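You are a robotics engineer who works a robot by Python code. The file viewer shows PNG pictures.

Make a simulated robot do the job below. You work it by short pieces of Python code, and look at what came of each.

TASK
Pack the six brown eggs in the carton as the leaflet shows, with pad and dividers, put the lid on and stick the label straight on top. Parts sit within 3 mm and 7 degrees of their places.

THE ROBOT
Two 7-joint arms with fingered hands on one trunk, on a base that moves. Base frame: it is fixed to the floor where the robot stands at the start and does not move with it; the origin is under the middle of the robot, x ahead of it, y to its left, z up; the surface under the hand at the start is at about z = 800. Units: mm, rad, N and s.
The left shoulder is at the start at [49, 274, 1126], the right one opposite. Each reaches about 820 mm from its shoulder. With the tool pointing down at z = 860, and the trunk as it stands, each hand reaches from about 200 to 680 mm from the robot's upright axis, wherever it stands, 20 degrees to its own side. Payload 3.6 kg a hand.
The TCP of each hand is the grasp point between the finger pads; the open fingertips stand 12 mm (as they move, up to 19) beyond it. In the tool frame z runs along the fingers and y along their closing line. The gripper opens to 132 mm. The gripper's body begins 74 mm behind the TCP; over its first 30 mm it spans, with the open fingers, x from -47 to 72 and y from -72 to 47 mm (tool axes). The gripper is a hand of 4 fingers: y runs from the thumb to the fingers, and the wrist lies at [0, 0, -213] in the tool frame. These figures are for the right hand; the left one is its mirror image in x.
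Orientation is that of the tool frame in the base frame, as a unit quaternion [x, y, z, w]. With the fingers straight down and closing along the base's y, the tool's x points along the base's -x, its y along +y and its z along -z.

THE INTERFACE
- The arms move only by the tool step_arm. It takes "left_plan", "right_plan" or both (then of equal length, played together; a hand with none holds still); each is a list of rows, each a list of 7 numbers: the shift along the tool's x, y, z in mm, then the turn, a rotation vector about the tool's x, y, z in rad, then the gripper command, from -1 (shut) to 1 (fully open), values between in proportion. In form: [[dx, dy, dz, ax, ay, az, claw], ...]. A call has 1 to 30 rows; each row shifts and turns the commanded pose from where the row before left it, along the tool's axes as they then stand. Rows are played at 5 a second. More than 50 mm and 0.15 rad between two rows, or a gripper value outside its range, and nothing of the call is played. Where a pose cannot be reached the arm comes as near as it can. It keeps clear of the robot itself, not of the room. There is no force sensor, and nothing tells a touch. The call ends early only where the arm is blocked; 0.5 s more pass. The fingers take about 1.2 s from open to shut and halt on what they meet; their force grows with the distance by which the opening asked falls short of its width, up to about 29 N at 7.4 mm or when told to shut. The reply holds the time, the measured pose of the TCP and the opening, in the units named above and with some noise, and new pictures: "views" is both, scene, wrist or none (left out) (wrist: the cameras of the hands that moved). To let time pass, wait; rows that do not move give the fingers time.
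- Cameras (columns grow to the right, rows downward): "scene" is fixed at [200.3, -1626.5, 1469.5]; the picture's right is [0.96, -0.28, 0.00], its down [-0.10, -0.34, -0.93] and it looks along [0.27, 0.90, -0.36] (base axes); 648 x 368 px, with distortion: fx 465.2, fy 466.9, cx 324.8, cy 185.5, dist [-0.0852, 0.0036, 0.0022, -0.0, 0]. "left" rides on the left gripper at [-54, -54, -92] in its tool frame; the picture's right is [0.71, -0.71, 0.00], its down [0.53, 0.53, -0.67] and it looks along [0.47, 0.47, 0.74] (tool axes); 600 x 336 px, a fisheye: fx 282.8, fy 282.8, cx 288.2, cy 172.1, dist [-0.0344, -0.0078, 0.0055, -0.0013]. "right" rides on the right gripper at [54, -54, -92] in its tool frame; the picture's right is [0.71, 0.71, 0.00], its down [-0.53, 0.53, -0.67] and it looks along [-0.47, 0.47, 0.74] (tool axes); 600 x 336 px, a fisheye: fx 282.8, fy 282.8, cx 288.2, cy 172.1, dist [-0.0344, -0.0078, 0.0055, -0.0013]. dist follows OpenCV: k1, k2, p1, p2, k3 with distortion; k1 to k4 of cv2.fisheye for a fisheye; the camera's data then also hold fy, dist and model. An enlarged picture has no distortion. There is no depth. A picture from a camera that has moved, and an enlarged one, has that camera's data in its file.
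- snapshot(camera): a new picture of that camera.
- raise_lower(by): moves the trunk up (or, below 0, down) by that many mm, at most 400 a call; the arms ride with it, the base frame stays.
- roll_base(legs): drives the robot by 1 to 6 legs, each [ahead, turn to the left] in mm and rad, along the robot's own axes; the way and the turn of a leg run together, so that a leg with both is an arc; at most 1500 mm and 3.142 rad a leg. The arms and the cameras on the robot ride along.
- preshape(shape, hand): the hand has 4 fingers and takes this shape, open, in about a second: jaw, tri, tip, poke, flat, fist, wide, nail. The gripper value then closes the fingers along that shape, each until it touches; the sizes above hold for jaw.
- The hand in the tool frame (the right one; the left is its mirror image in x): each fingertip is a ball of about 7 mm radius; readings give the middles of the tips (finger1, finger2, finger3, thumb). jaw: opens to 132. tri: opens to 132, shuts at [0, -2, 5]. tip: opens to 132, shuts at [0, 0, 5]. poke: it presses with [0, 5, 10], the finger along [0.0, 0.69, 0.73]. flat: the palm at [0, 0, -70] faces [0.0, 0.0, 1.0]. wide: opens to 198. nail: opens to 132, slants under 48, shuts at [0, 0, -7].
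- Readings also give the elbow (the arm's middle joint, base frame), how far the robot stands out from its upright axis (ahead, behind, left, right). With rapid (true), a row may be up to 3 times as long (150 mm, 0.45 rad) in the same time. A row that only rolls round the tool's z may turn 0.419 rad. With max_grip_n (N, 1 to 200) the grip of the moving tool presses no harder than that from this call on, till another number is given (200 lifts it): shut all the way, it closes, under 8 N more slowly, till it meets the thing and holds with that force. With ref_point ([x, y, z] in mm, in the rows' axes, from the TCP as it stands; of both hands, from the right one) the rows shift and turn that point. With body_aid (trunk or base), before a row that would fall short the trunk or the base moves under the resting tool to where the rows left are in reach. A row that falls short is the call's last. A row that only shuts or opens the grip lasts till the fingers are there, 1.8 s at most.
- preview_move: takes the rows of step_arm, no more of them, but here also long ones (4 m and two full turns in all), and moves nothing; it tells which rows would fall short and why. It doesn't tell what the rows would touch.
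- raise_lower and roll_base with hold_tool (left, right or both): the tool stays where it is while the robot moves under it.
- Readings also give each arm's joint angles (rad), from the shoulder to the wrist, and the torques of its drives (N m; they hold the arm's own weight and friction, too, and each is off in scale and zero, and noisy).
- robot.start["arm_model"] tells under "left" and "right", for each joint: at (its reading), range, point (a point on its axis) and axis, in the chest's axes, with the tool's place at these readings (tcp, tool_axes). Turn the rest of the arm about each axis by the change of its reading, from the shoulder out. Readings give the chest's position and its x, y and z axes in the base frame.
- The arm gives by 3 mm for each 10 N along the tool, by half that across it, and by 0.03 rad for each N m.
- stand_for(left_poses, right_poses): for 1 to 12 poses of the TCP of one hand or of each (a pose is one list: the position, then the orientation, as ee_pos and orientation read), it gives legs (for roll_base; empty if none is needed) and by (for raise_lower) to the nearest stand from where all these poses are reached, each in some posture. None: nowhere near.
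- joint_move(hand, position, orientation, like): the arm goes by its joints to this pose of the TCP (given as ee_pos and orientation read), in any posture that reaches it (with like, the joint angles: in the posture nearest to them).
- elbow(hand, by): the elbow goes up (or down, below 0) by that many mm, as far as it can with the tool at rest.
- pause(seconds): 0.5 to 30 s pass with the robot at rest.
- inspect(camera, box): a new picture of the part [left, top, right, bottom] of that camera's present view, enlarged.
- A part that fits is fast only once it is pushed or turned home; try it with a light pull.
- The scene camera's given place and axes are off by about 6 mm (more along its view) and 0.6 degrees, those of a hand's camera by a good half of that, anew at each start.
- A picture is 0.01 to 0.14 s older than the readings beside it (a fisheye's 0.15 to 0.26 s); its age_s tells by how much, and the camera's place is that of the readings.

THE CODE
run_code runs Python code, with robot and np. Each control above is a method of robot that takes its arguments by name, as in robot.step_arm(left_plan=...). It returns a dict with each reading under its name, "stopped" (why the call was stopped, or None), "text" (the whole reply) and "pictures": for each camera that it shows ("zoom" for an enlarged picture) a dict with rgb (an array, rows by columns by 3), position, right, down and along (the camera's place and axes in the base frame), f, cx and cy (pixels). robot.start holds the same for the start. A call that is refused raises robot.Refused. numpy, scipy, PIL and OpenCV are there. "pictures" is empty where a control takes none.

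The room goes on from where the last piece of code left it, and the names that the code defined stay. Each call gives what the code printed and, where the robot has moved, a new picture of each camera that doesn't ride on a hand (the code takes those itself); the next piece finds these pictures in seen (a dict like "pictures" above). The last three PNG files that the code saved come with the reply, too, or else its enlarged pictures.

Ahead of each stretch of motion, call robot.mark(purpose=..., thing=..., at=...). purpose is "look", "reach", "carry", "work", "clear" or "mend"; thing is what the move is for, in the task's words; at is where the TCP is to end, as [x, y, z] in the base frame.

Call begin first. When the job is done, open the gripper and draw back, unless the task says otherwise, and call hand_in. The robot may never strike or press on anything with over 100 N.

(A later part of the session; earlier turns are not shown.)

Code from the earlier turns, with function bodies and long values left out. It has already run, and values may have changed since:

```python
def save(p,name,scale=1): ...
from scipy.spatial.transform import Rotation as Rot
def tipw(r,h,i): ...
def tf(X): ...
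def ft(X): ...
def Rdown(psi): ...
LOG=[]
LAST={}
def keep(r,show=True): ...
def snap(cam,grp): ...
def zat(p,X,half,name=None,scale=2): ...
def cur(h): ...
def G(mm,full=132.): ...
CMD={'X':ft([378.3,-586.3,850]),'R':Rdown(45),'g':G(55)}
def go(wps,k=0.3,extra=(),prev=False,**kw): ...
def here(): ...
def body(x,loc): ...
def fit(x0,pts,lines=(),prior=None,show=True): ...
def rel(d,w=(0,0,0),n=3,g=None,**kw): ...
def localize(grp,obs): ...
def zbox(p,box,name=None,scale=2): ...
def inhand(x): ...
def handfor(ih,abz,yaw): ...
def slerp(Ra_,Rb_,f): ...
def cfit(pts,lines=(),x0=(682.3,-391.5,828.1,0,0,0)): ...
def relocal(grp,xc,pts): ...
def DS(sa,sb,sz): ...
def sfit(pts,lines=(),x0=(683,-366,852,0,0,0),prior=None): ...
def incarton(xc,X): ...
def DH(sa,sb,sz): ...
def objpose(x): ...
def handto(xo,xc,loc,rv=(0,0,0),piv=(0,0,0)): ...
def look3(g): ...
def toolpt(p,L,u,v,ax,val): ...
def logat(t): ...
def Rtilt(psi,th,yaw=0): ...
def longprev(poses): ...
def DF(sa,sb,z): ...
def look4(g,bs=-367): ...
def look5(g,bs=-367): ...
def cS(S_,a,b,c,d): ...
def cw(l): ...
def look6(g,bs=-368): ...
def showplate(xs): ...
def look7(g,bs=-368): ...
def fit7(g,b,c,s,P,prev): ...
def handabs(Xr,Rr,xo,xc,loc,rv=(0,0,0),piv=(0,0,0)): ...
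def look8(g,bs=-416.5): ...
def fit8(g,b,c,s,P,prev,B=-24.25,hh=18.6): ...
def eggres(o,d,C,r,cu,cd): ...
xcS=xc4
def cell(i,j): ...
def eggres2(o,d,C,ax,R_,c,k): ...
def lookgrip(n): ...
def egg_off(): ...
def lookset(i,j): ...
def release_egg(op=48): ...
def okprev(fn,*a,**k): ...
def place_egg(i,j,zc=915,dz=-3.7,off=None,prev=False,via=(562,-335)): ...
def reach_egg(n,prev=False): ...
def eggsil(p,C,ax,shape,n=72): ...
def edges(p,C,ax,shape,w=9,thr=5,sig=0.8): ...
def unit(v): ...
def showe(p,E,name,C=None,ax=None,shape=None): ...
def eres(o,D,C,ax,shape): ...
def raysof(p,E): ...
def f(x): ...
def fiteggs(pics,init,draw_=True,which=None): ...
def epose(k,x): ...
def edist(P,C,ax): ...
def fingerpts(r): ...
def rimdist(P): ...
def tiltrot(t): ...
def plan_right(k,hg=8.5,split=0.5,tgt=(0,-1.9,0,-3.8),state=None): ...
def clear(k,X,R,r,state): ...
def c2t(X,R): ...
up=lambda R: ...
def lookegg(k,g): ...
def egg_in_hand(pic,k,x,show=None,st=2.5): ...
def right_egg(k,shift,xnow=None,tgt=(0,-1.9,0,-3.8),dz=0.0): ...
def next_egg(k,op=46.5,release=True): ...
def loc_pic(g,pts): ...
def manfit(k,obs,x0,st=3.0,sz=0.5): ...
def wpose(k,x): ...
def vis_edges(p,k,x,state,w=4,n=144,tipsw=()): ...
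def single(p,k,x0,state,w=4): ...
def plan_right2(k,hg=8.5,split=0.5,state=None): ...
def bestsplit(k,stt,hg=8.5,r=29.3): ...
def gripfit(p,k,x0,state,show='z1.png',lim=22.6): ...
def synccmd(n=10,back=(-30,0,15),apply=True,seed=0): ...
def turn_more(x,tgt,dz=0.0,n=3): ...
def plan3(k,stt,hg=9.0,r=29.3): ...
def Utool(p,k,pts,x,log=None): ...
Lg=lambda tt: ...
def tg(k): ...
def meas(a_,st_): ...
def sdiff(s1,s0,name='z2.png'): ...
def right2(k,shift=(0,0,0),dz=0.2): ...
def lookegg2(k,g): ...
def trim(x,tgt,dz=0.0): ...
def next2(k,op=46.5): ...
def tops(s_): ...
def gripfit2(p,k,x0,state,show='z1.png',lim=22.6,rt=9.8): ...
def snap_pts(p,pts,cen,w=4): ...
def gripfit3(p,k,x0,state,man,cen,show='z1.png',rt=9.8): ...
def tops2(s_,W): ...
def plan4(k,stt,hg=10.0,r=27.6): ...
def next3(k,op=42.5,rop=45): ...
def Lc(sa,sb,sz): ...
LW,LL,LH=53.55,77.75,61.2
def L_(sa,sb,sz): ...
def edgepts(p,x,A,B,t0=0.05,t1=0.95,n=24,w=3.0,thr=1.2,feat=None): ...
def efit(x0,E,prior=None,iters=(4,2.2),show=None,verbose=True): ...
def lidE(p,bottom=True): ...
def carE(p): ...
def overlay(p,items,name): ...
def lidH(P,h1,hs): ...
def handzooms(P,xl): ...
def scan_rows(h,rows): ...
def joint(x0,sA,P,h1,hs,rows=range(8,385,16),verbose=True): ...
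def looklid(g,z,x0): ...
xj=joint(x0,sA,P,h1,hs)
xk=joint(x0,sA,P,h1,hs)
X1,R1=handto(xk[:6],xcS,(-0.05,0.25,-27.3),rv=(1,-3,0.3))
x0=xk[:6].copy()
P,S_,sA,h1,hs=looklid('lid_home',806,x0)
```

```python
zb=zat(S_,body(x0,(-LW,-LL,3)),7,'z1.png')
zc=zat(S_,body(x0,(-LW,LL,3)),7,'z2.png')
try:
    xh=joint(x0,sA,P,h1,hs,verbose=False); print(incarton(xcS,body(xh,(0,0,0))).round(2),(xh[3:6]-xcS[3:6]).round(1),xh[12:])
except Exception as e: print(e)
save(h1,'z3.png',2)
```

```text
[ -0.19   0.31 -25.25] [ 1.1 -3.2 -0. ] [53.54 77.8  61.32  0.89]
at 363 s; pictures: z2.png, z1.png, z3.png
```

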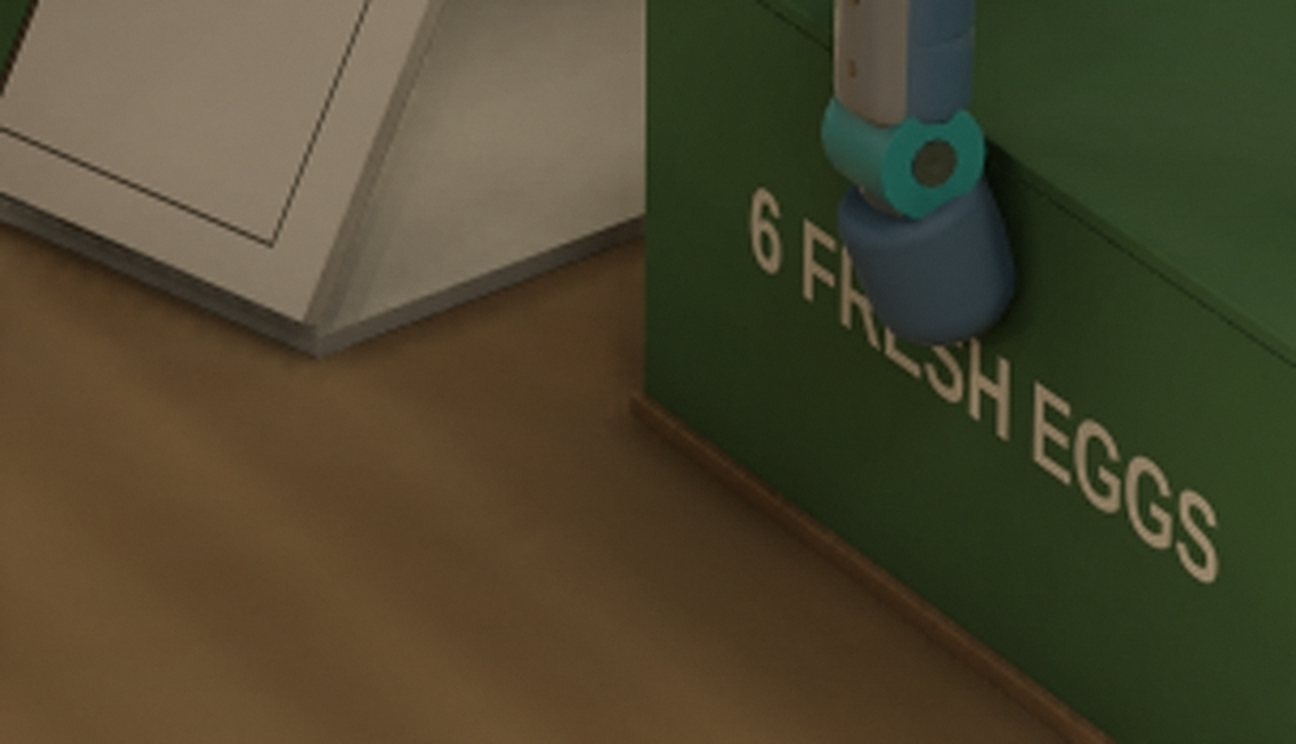

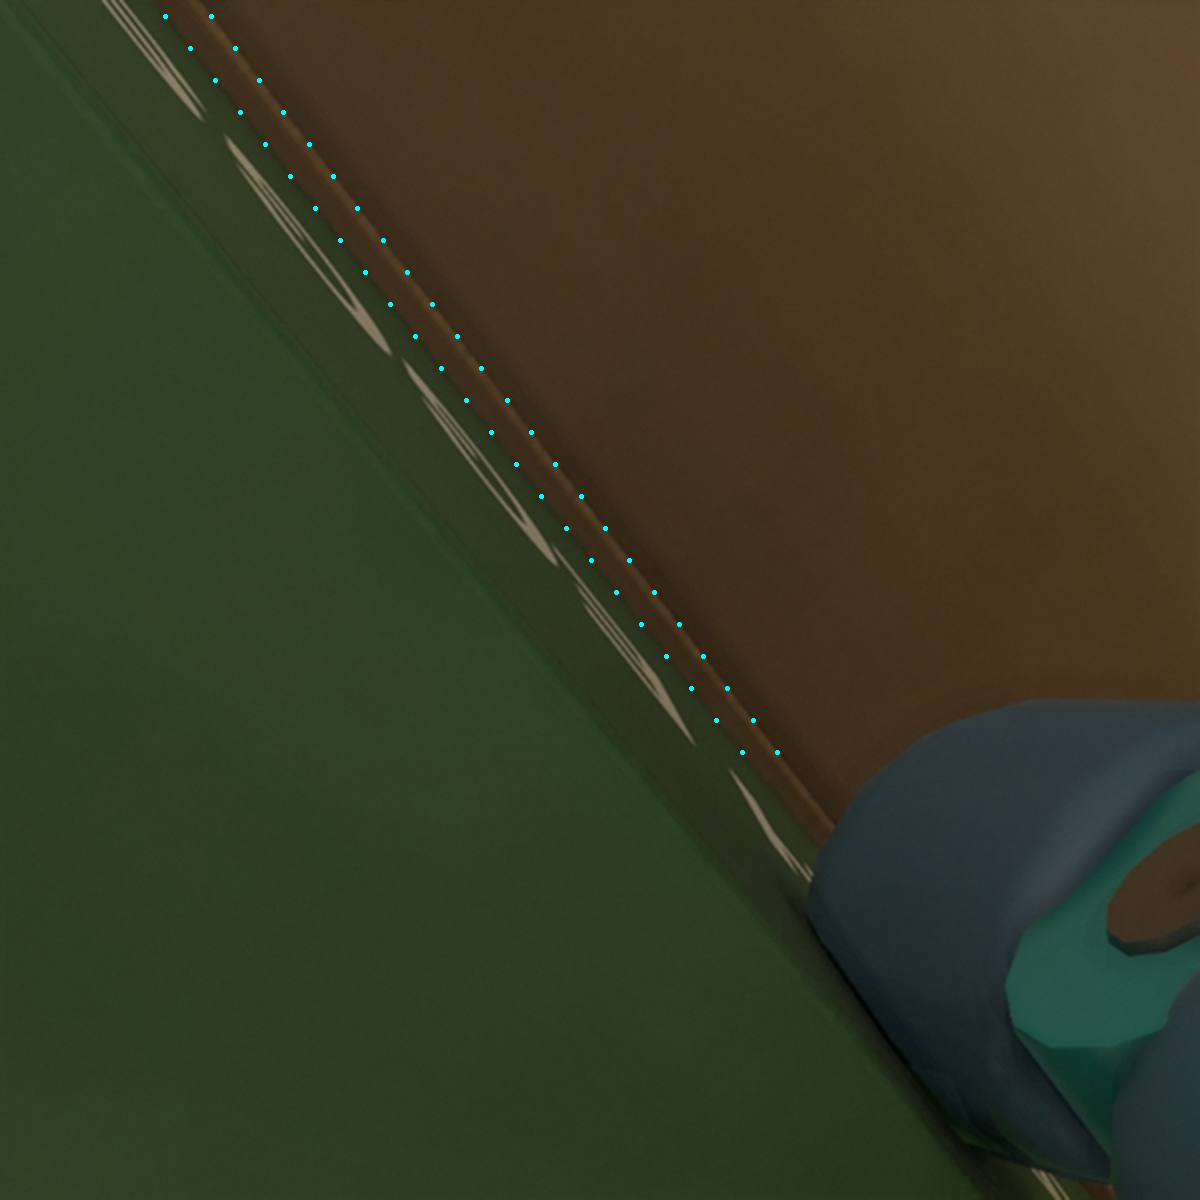

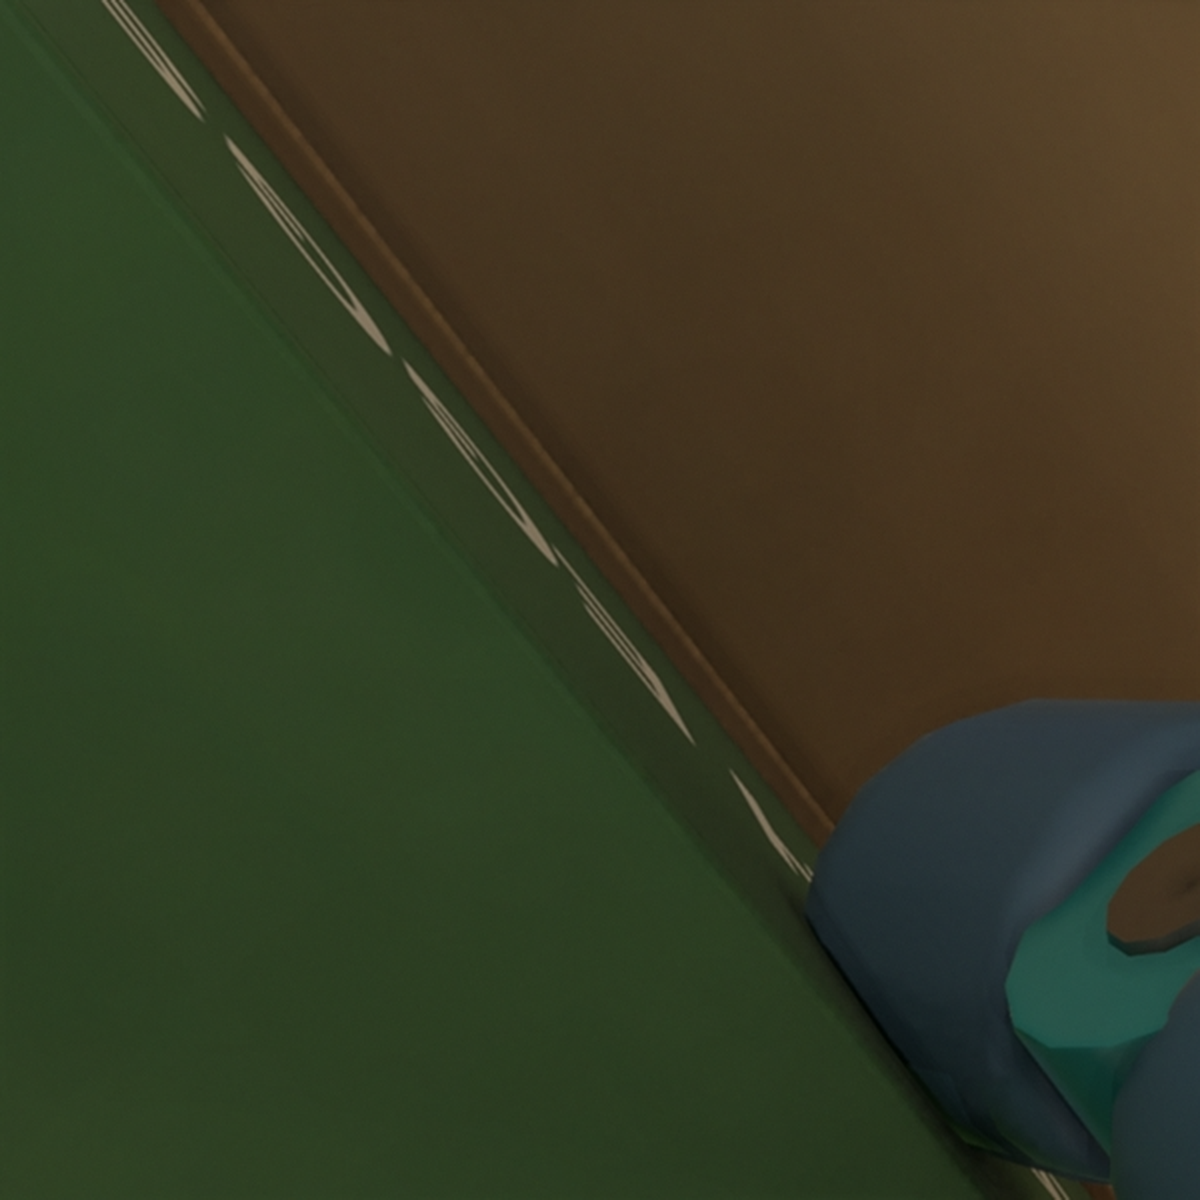

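```python
S_=snap('scene','s')
zd=zat(S_,ft([690,-632,850]),26,'z1.png')
zl=zat(S_,ft([655,-633,874]),11,'z2.png')
zf=zat(S_,ft([600,-130,880]),32,'z3.png')
```

```text
at 363 s; pictures: z1.png, z2.png, z3.png
```

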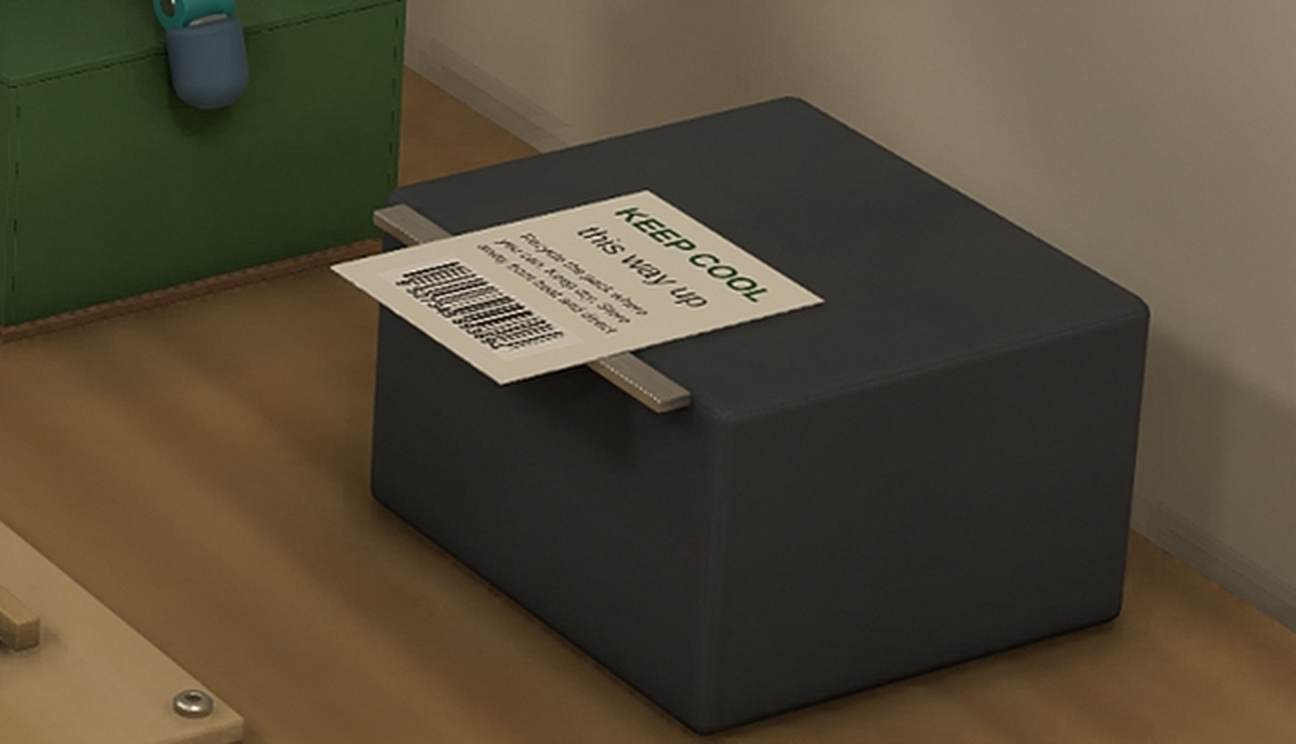

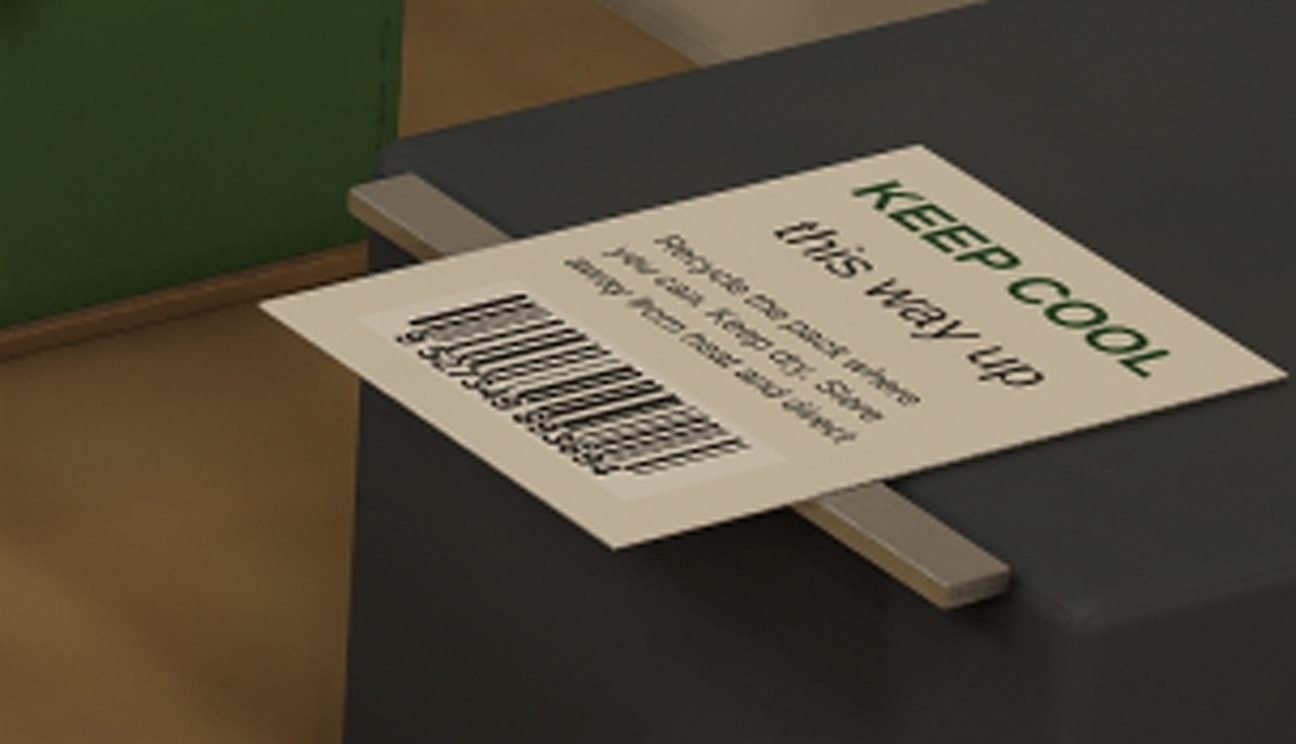

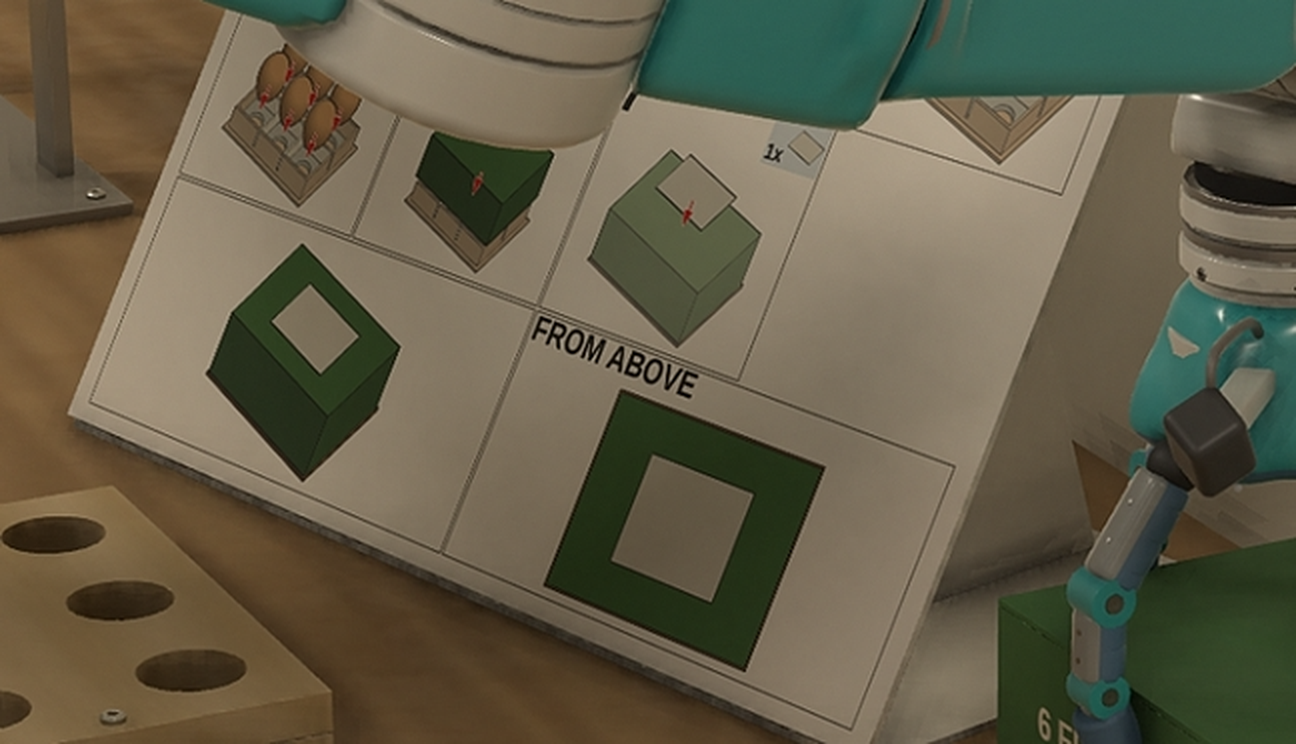

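```python
def tipt(r):
    X=np.array(r['right_ee_pos']); R=Rot.from_quat(r['right_orientation']); T=r['right_fingertips']
    T=np.array(list(T.values()) if isinstance(T,dict) else T,float)
    return T
seen_=set()
for r in LOG:
    if r.get('right_shape')=='tip':
        g=round(r['right_finger_gap']/4)
        if g in seen_: continue
        seen_.add(g); print(round(r['t']),r['right_finger_gap'],r['right_fingertips'])
print(LAST['right_fingertips'])
```

```text
[[51.6, -0.1, 6.3], [0.2, 84.1, -3.0], [-63.2, 0.3, 5.2], [-0.3, -84.5, -1.6]]
at 363 s; pictures: none, as the robot has not moved
```

```python
from collections import Counter
print(Counter(r.get('right_shape') for r in LOG))
seen_=set()
for r in LOG:
    g=(r.get('right_shape'),round(r['right_finger_gap']/6))
    if g in seen_: continue
    seen_.add(g); print(r.get('right_shape'),round(r['t']),r['right_finger_gap'],r['right_fingertips'])
print(robot.start.get('text','')[:1500])
```

```text
Counter({'jaw': 151, 'wide': 11})
jaw 2 132.2 [[71.4, 0.0, 5.0], [-0.7, 72.4, 4.8], [-71.7, -0.1, 4.8], [-0.3, -72.4, 5.0]]
jaw 13 53.6 [[34.7, 0.0, 4.8], [0.3, 33.9, 6.3], [-35.7, -0.2, 5.1], [-0.4, -33.9, 6.4]]
jaw 16 34.3 [[24.8, -0.6, 6.6], [-0.5, 24.8, 6.0], [-25.6, -0.4, 6.2], [0.1, -25.0, 6.4]]
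jaw 30 26.7 [[20.5, 0.1, 5.9], [0.3, 19.1, 5.0], [-19.6, -0.1, 4.5], [-0.5, -20.5, 5.5]]
jaw 32 4.7 [[8.6, 0.0, 4.7], [0.7, 8.1, 5.4], [-7.2, 0.0, 5.1], [-0.2, -8.3, 3.4]]
jaw 67 12.1 [[11.3, 0.2, 3.7], [0.4, 9.5, 4.8], [-10.2, -0.3, 3.8], [0.2, -10.5, 3.9]]
jaw 73 20.0 [[15.5, -0.1, 5.1], [0.1, 17.5, 5.5], [-17.1, 0.0, 5.1], [0.4, -15.8, 5.1]]
jaw 104 30.2 [[22.2, -0.1, 4.5], [-0.2, 20.8, 4.7], [-20.5, 0.3, 5.3], [0.1, -22.0, 4.4]]
jaw 107 1.7 [[8.4, 0.1, 5.0], [0.4, 7.5, 5.4], [-8.1, 0.3, 4.9], [0.2, -6.4, 6.1]]
jaw 138 59.0 [[36.5, -0.1, 5.5], [0.4, 36.2, 5.1], [-37.0, 0.1, 5.0], [-0.5, -36.5, 5.1]]
jaw 148 48.9 [[30.2, 0.1, 4.6], [0.7, 31.1, 4.9], [-30.6, 0.5, 4.7], [-0.3, -30.4, 5.2]]
jaw 216 116.0 [[68.9, 0.1, 6.0], [-0.1, 69.2, 6.5], [-69.4, -0.7, 5.9], [0.1, -68.3, 6.0]]
wide 217 195.7 [[102.0, 0.5, -16.3], [-0.3, 102.1, -14.9], [-101.5, -0.1, -15.6], [-0.1, -104.0, -17.3]]
jaw 225 44.8 [[29.1, 0.5, 4.7], [0.3, 28.8, 6.3], [-29.3, -0.3, 5.0], [0.2, -28.7, 4.4]]
jaw 274 108.1 [[61.6, -0.6, 5.0], [-0.2, 62.5, 5.5], [-61.9, 0.2, 5.7], [-0.6, -61.4, 5.4]]
jaw 325 119.1 [[67.0, 0.0, 4.6], [0.0, 66.9, 5.4], [-66.2, 0.0, 4.4], [0.1, -67.2, 4.9]]
jaw 340 126.0 [[68.5, 0.0, 5.1], [0.2, 68.3, 5.4], [-68.9, 0.5, 5.3], [-0.4, -70.2, 5.5]]
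wide 348 186.0 [[100.8, -0.3, -13.2], [0.6, 99.8, -13.6], [-100.1, 0.0, -14.0], [0.7, -99.8, -14.5]]
wide 350 148.0 [[71.5, -0.1, 5.3], [0.0, 87.3, -4.2], [-72.0, 0.0, 4.4], [0.4, -87.0, -3.1]]
wide 351 138.7 [[61.3, 0.3, 5.0], [0.0, 87.3, -4.2], [-65.2, -0.2, 4.8], [-0.3, -86.3, -3.0]]
wide 352 131.2 [[53.4, 0.2, 5.1], [0.0, 85.8, -4.3], [-64.2, 0.3, 6.5], [0.0, -84.0, -0.8]]
wide 356 125.8 [[51.6, -0.1, 6.3], [0.2, 84.1, -3.0], [-63.2, 0.3, 5.2], [-0.1, -83.2, -1.2]]
t: 0.0
left_ee_pos: [419.3, -23.7, 1131.1]
left_orientation: [0.0, 1.0, 0.0, 0.0]
left_finger_gap: 132.0
left_shape: jaw
left_fingertips: [[-73.1, -0.1, 5.2], [0.5, 73.0, 5.0], [73.1, -0.2, 5.1], [0.7, -73.6, 4.1]]
left_joint angles: [2.105, 0.443, -1.262, 1.244, -1.103, 1.763, -0.255]
left_joint torques: [13.5, 5.64, 5.07, -0.87, -0.03, -0.11, 0.07]
left_elbow: [321.7, 241.1, 1278.5]
right_ee_pos: [315.6, -321.0, 1068.3]
right_orientation: [0.001, 1.0, -0.001, -0.001]
right_finger_gap: 132.2
right_shape: jaw
right_fingertips: [[71.4, 0.0, 5.0], [-0.7, 72.4, 4.8], [-71.7, -0.1, 4.8], [-0.3, -72.4, 5.0]]
right_joint angles: [1.196, 1.442, -0.456, 2.222, -1.087, 1.972, 2.759]
right_joint torques: [9.31, 5.46, 2.82, -2.45, 0.0, 0.09, -0.03]
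right_elbow: [191.2, -553.5, 1159.3]
trunk travel left (down, up): [-375.0, 301.0]
robot x, y, heading: [1.1, 2.3, -0.001]
stands out: [499.0, 250.0, 340.0, 623.0]
chest position: [12.7, -0.2, 1097.9]
chest axes: [[0.9987, 0.0, -0.0501], [0.0, 1.0, 0.0], [0.0501, 0.0, 0.9987]]
at 363 s; pictures: none, as the robot has not moved
```

```python
h=here(); R0=CMD['R']
go([(h+[0,0,-2.2],R0,-1,2)],extra=(-1,),k=0.0)
print(LAST['right_joint torques'])
robot.mark(purpose='clear',thing='lid',at=list(map(float,ft([660,-450,935]))))
gO=G(176,198)
def Rlab(psi,tilt): return Rdown(psi)*Rot.from_rotvec([0,np.radians(tilt),0])
for t in (10,-10): print(t,tf(Rlab(0,t).apply([0,0,1])))
go([(h+[0,0,1.2],R0,-1,1)],extra=(gO,gO,gO),k=0.3)
print(LAST['right_fingertips'])
```

```text
dev [-0.31  0.23  3.47] [-0.6 -1.7  2.6]
right tcp [ 677.61 -391.68  855.7 ] psi 0.72 zaxis [   -1.   -10. -1000.] gap 127.6 q [1.058, 0.552, -1.019, 0.78, -1.93, 1.361, 1.937] el [ 409.75 -466.52 1140.6 ] t 364.3
[13.8, 3.98, 1.37, 0.84, 0.09, -0.08, -0.08]
10 [-0.17  0.   -0.98]
-10 [ 0.17 -0.   -0.98]
dev [-2.56  0.12 -0.43] [-0.5  0.3  2.6]
right tcp [ 675.36 -391.79  855.2 ] psi 0.72 zaxis [   -3.   -10. -1000.] gap 176.8 q [1.058, 0.553, -1.019, 0.782, -1.93, 1.363, 1.937] el [ 407.17 -465.05 1140.5 ] t 366.8
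[[95.0, 0.4, -9.0], [-0.4, 94.7, -9.3], [-94.9, 0.1, -8.9], [0.5, -95.1, -10.6]]
at 367 s; pictures: scene
```

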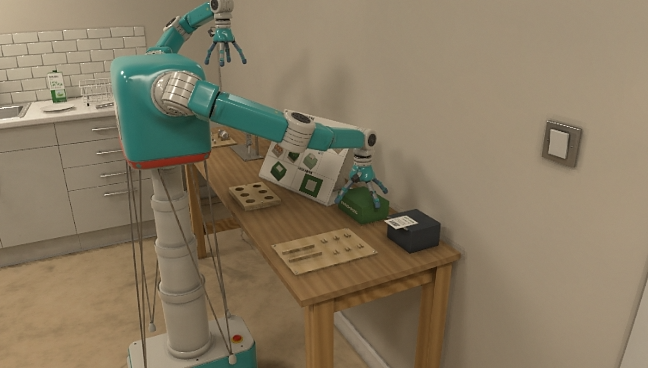

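```python
h=here(); R0=CMD['R']; RL=Rlab(0,-10)
longprev([(np.array([650,-480,950]),Rlab(0,-5)),(np.array([636,-633,915]),RL),(np.array([637,-633,880]),RL),(np.array([620,-633,900]),RL),(np.array([640,-520,930]),Rlab(45,-10)),(np.array([683,-420,880]),Rlab(91,-10))])
robot.mark(purpose='clear',thing='lid',at=list(map(float,ft([655,-450,945]))))
W=[(h+[-2,0,35],R0,gO,3),(np.array([655,-450,945.]),Rlab(0,-4),gO,4)]
if okprev(go,W):
    go(W,extra=(gO,),k=0.3)
    P=snap('right','aft'); save(P,'z1.png',2)
    S_=snap('scene','s'); sA=zat(S_,ft([683,-392,833]),21,'z2.png')
```

```text
every row is in reach
right fingertips at the last pose, as now bent (base frame): [[763.0, -389.0, 872.0], [652.0, -315.0, 889.0], [728.0, -205.0, 905.0], [839.0, -280.0, 889.0]]
dev [ 0.42 -1.03 -1.3 ] [ 1.8 -2.6 -3.3]
right tcp [ 655.42 -451.03  943.7 ] psi -0.19 zaxis [  72.    2. -997.] gap 176.8 q [1.012, 0.888, -0.937, 1.241, -1.871, 1.468, 2.059] el [ 373.47 -561.68 1174.4 ] t 368.6
at 369 s; pictures: scene, z1.png, z2.png
```

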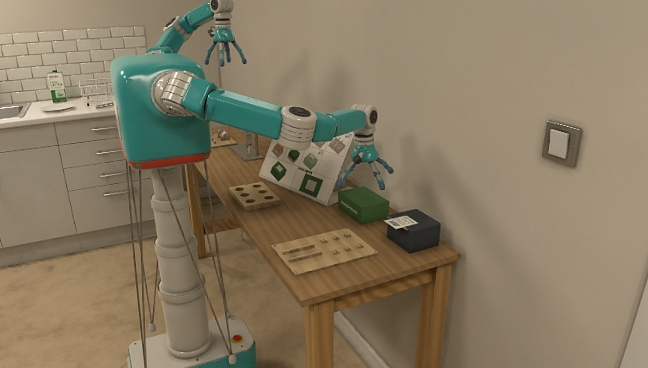

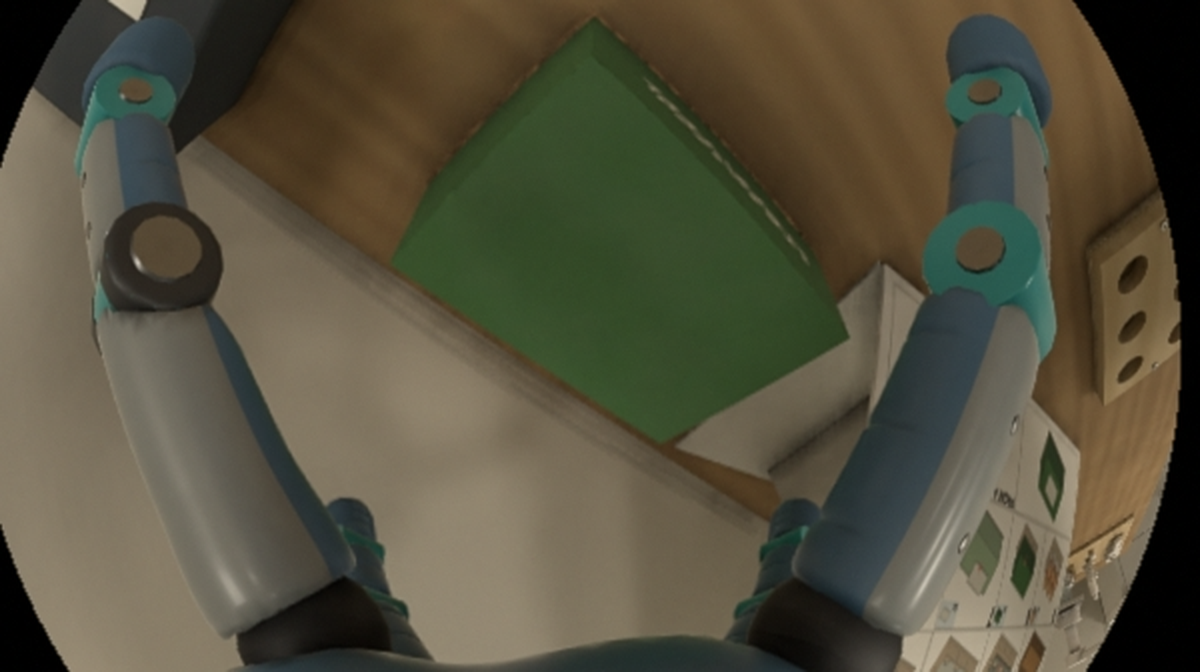

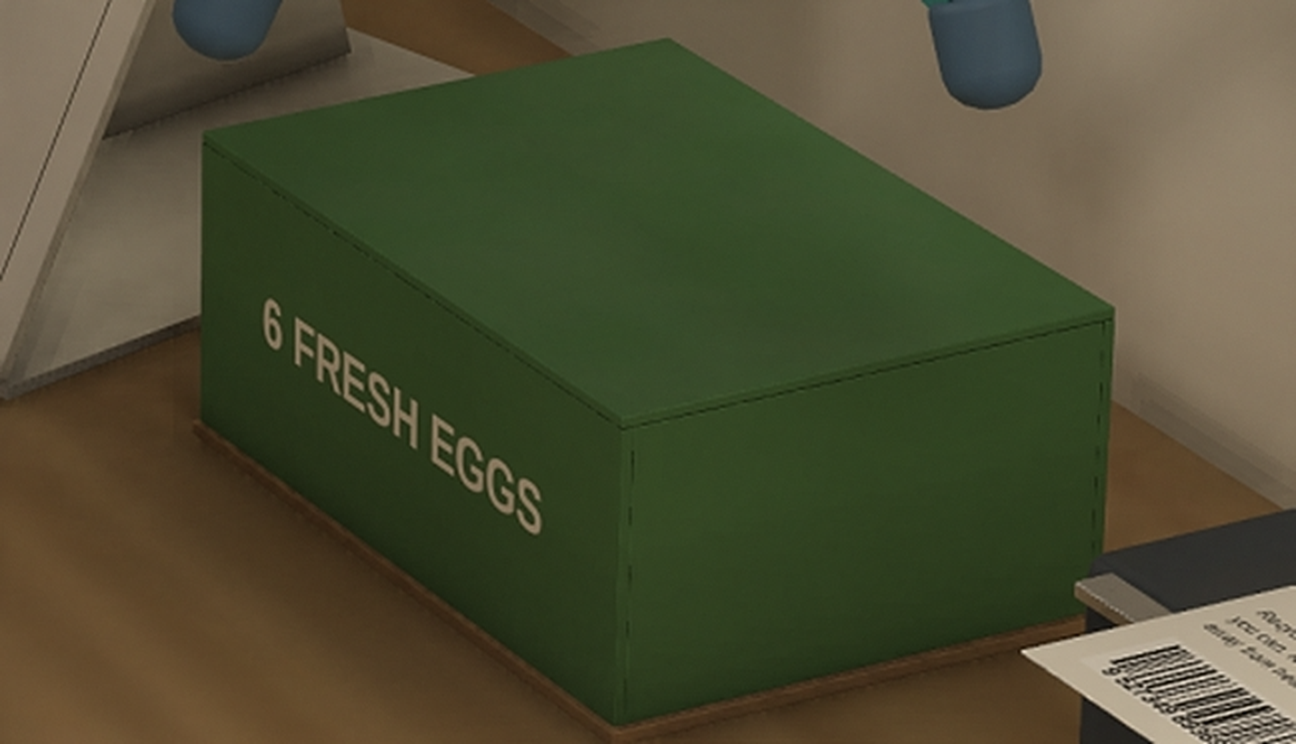

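```python
sLid=sA
robot.mark(purpose='reach',thing='label',at=list(map(float,ft([637,-633,880]))))
r=keep(robot.preshape(shape='tip',hand='right')); CMD['g']=1.0
print(r['right_finger_gap'],r['right_fingertips'])
W=[(np.array([642,-570,935.]),Rlab(0,-8),G(100),4),(np.array([635,-633,903.]),RL,G(82),4)]
if okprev(go,W):
    go(W,extra=(G(82),G(82)),k=0.3)
    print(LAST['right_fingertips'])
    P=snap('right','lab1'); save(P,'z1.png',2)
    S_=snap('scene','s'); zl=zat(S_,ft([655,-633,885]),16,'z2.png')
```

```text
132.0 [[95.4, -0.3, -9.3], [0.0, 73.9, 5.4], [-97.3, 0.2, -10.5], [-0.2, -73.5, 5.8]]
dev [ 0.1  -0.47  0.  ] [-1.1  1.8  1. ]
right tcp [ 635.1  -633.47  903.  ] psi 0.06 zaxis [ 172.   -1. -985.] gap 76.1 q [0.82, 1.08, -0.855, 1.016, -1.777, 1.216, 1.609] el [ 314.78 -614.94 1171.5 ] t 372.0
[[95.2, 0.1, -8.7], [-0.5, 43.3, 4.7], [-94.3, 0.4, -7.9], [-0.3, -46.8, 6.1]]
at 372 s; pictures: scene, z1.png, z2.png
```

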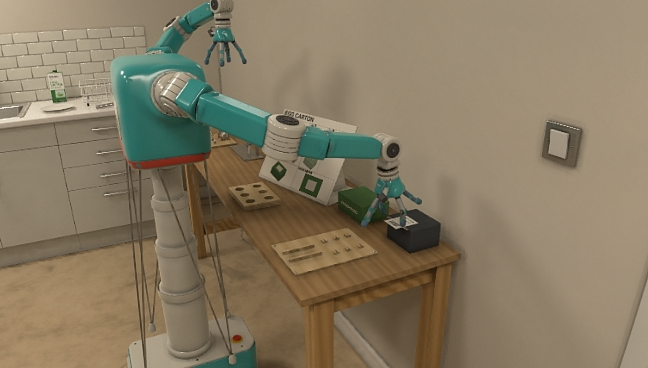

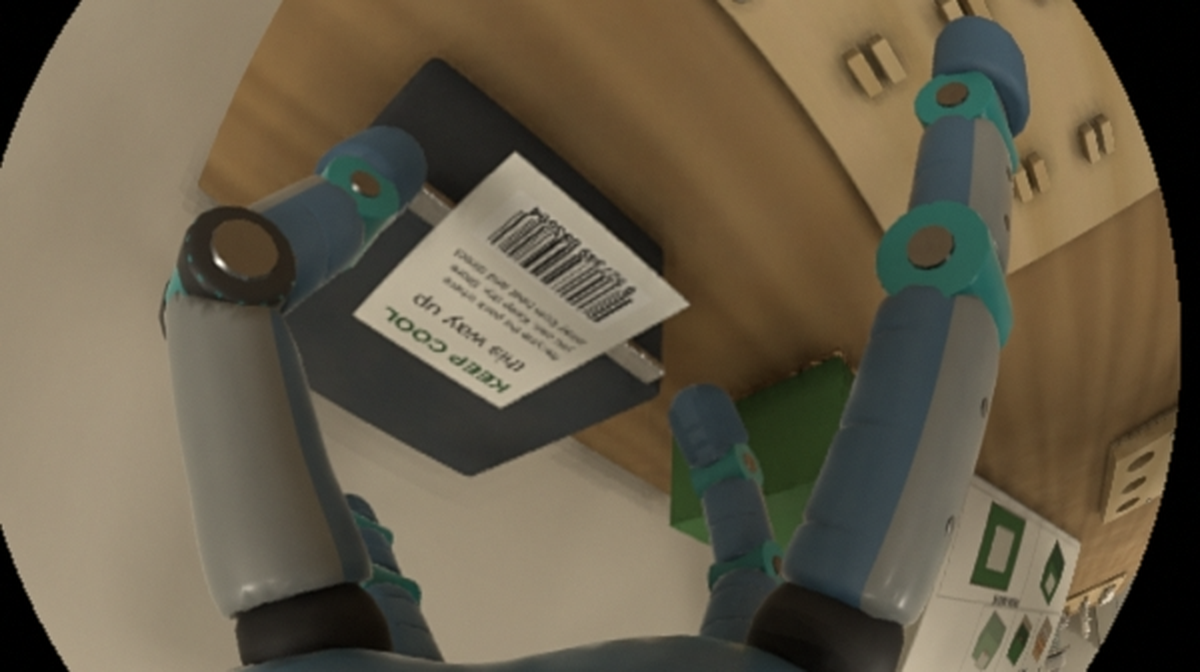

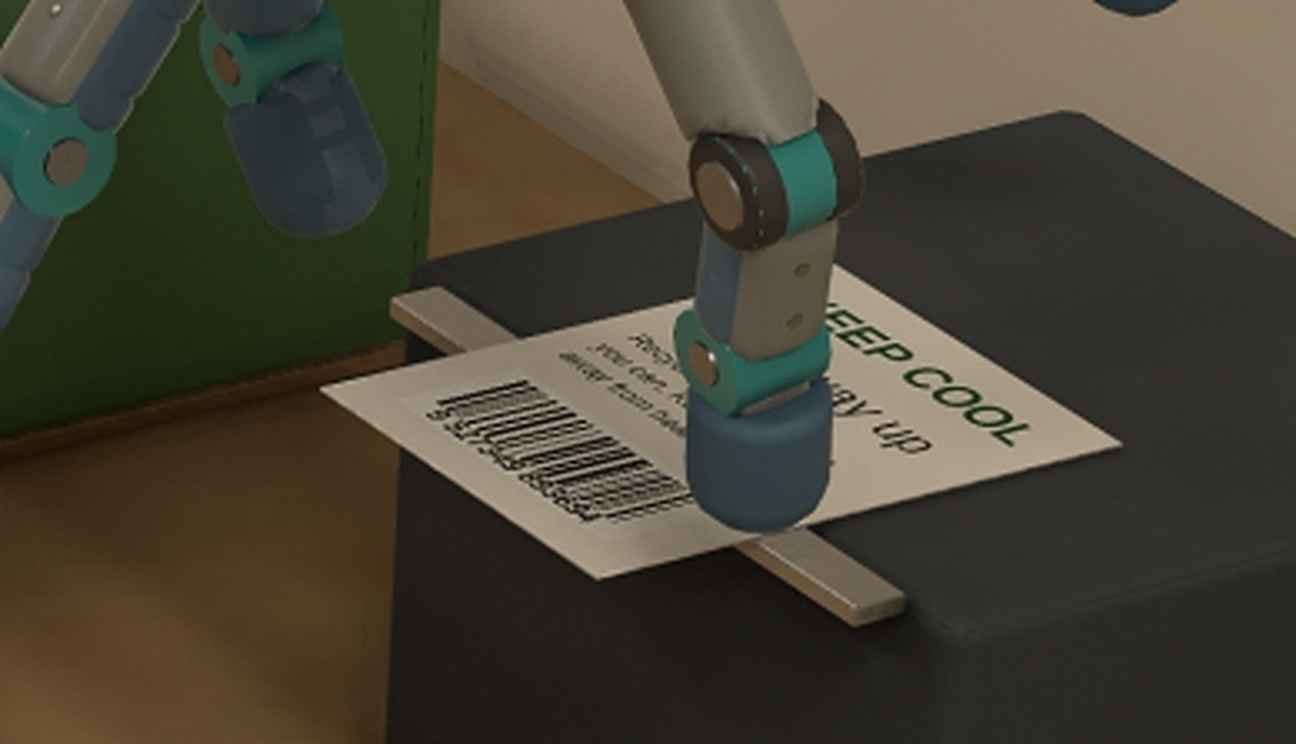

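```python
hl=zat(P,ft([655,-633,875]),112,'z1.png')
hf=zat(P,tipw(LAST,'right',1)+[0,0,8],45,'z2.png')
zl2=zat(S_,ft([665,-633,872]),12,'z3.png')
print(hl['rgb'].shape,hl['f'])
```

```text
(600, 600, 3) 633.2
at 372 s; pictures: z1.png, z2.png, z3.png
```

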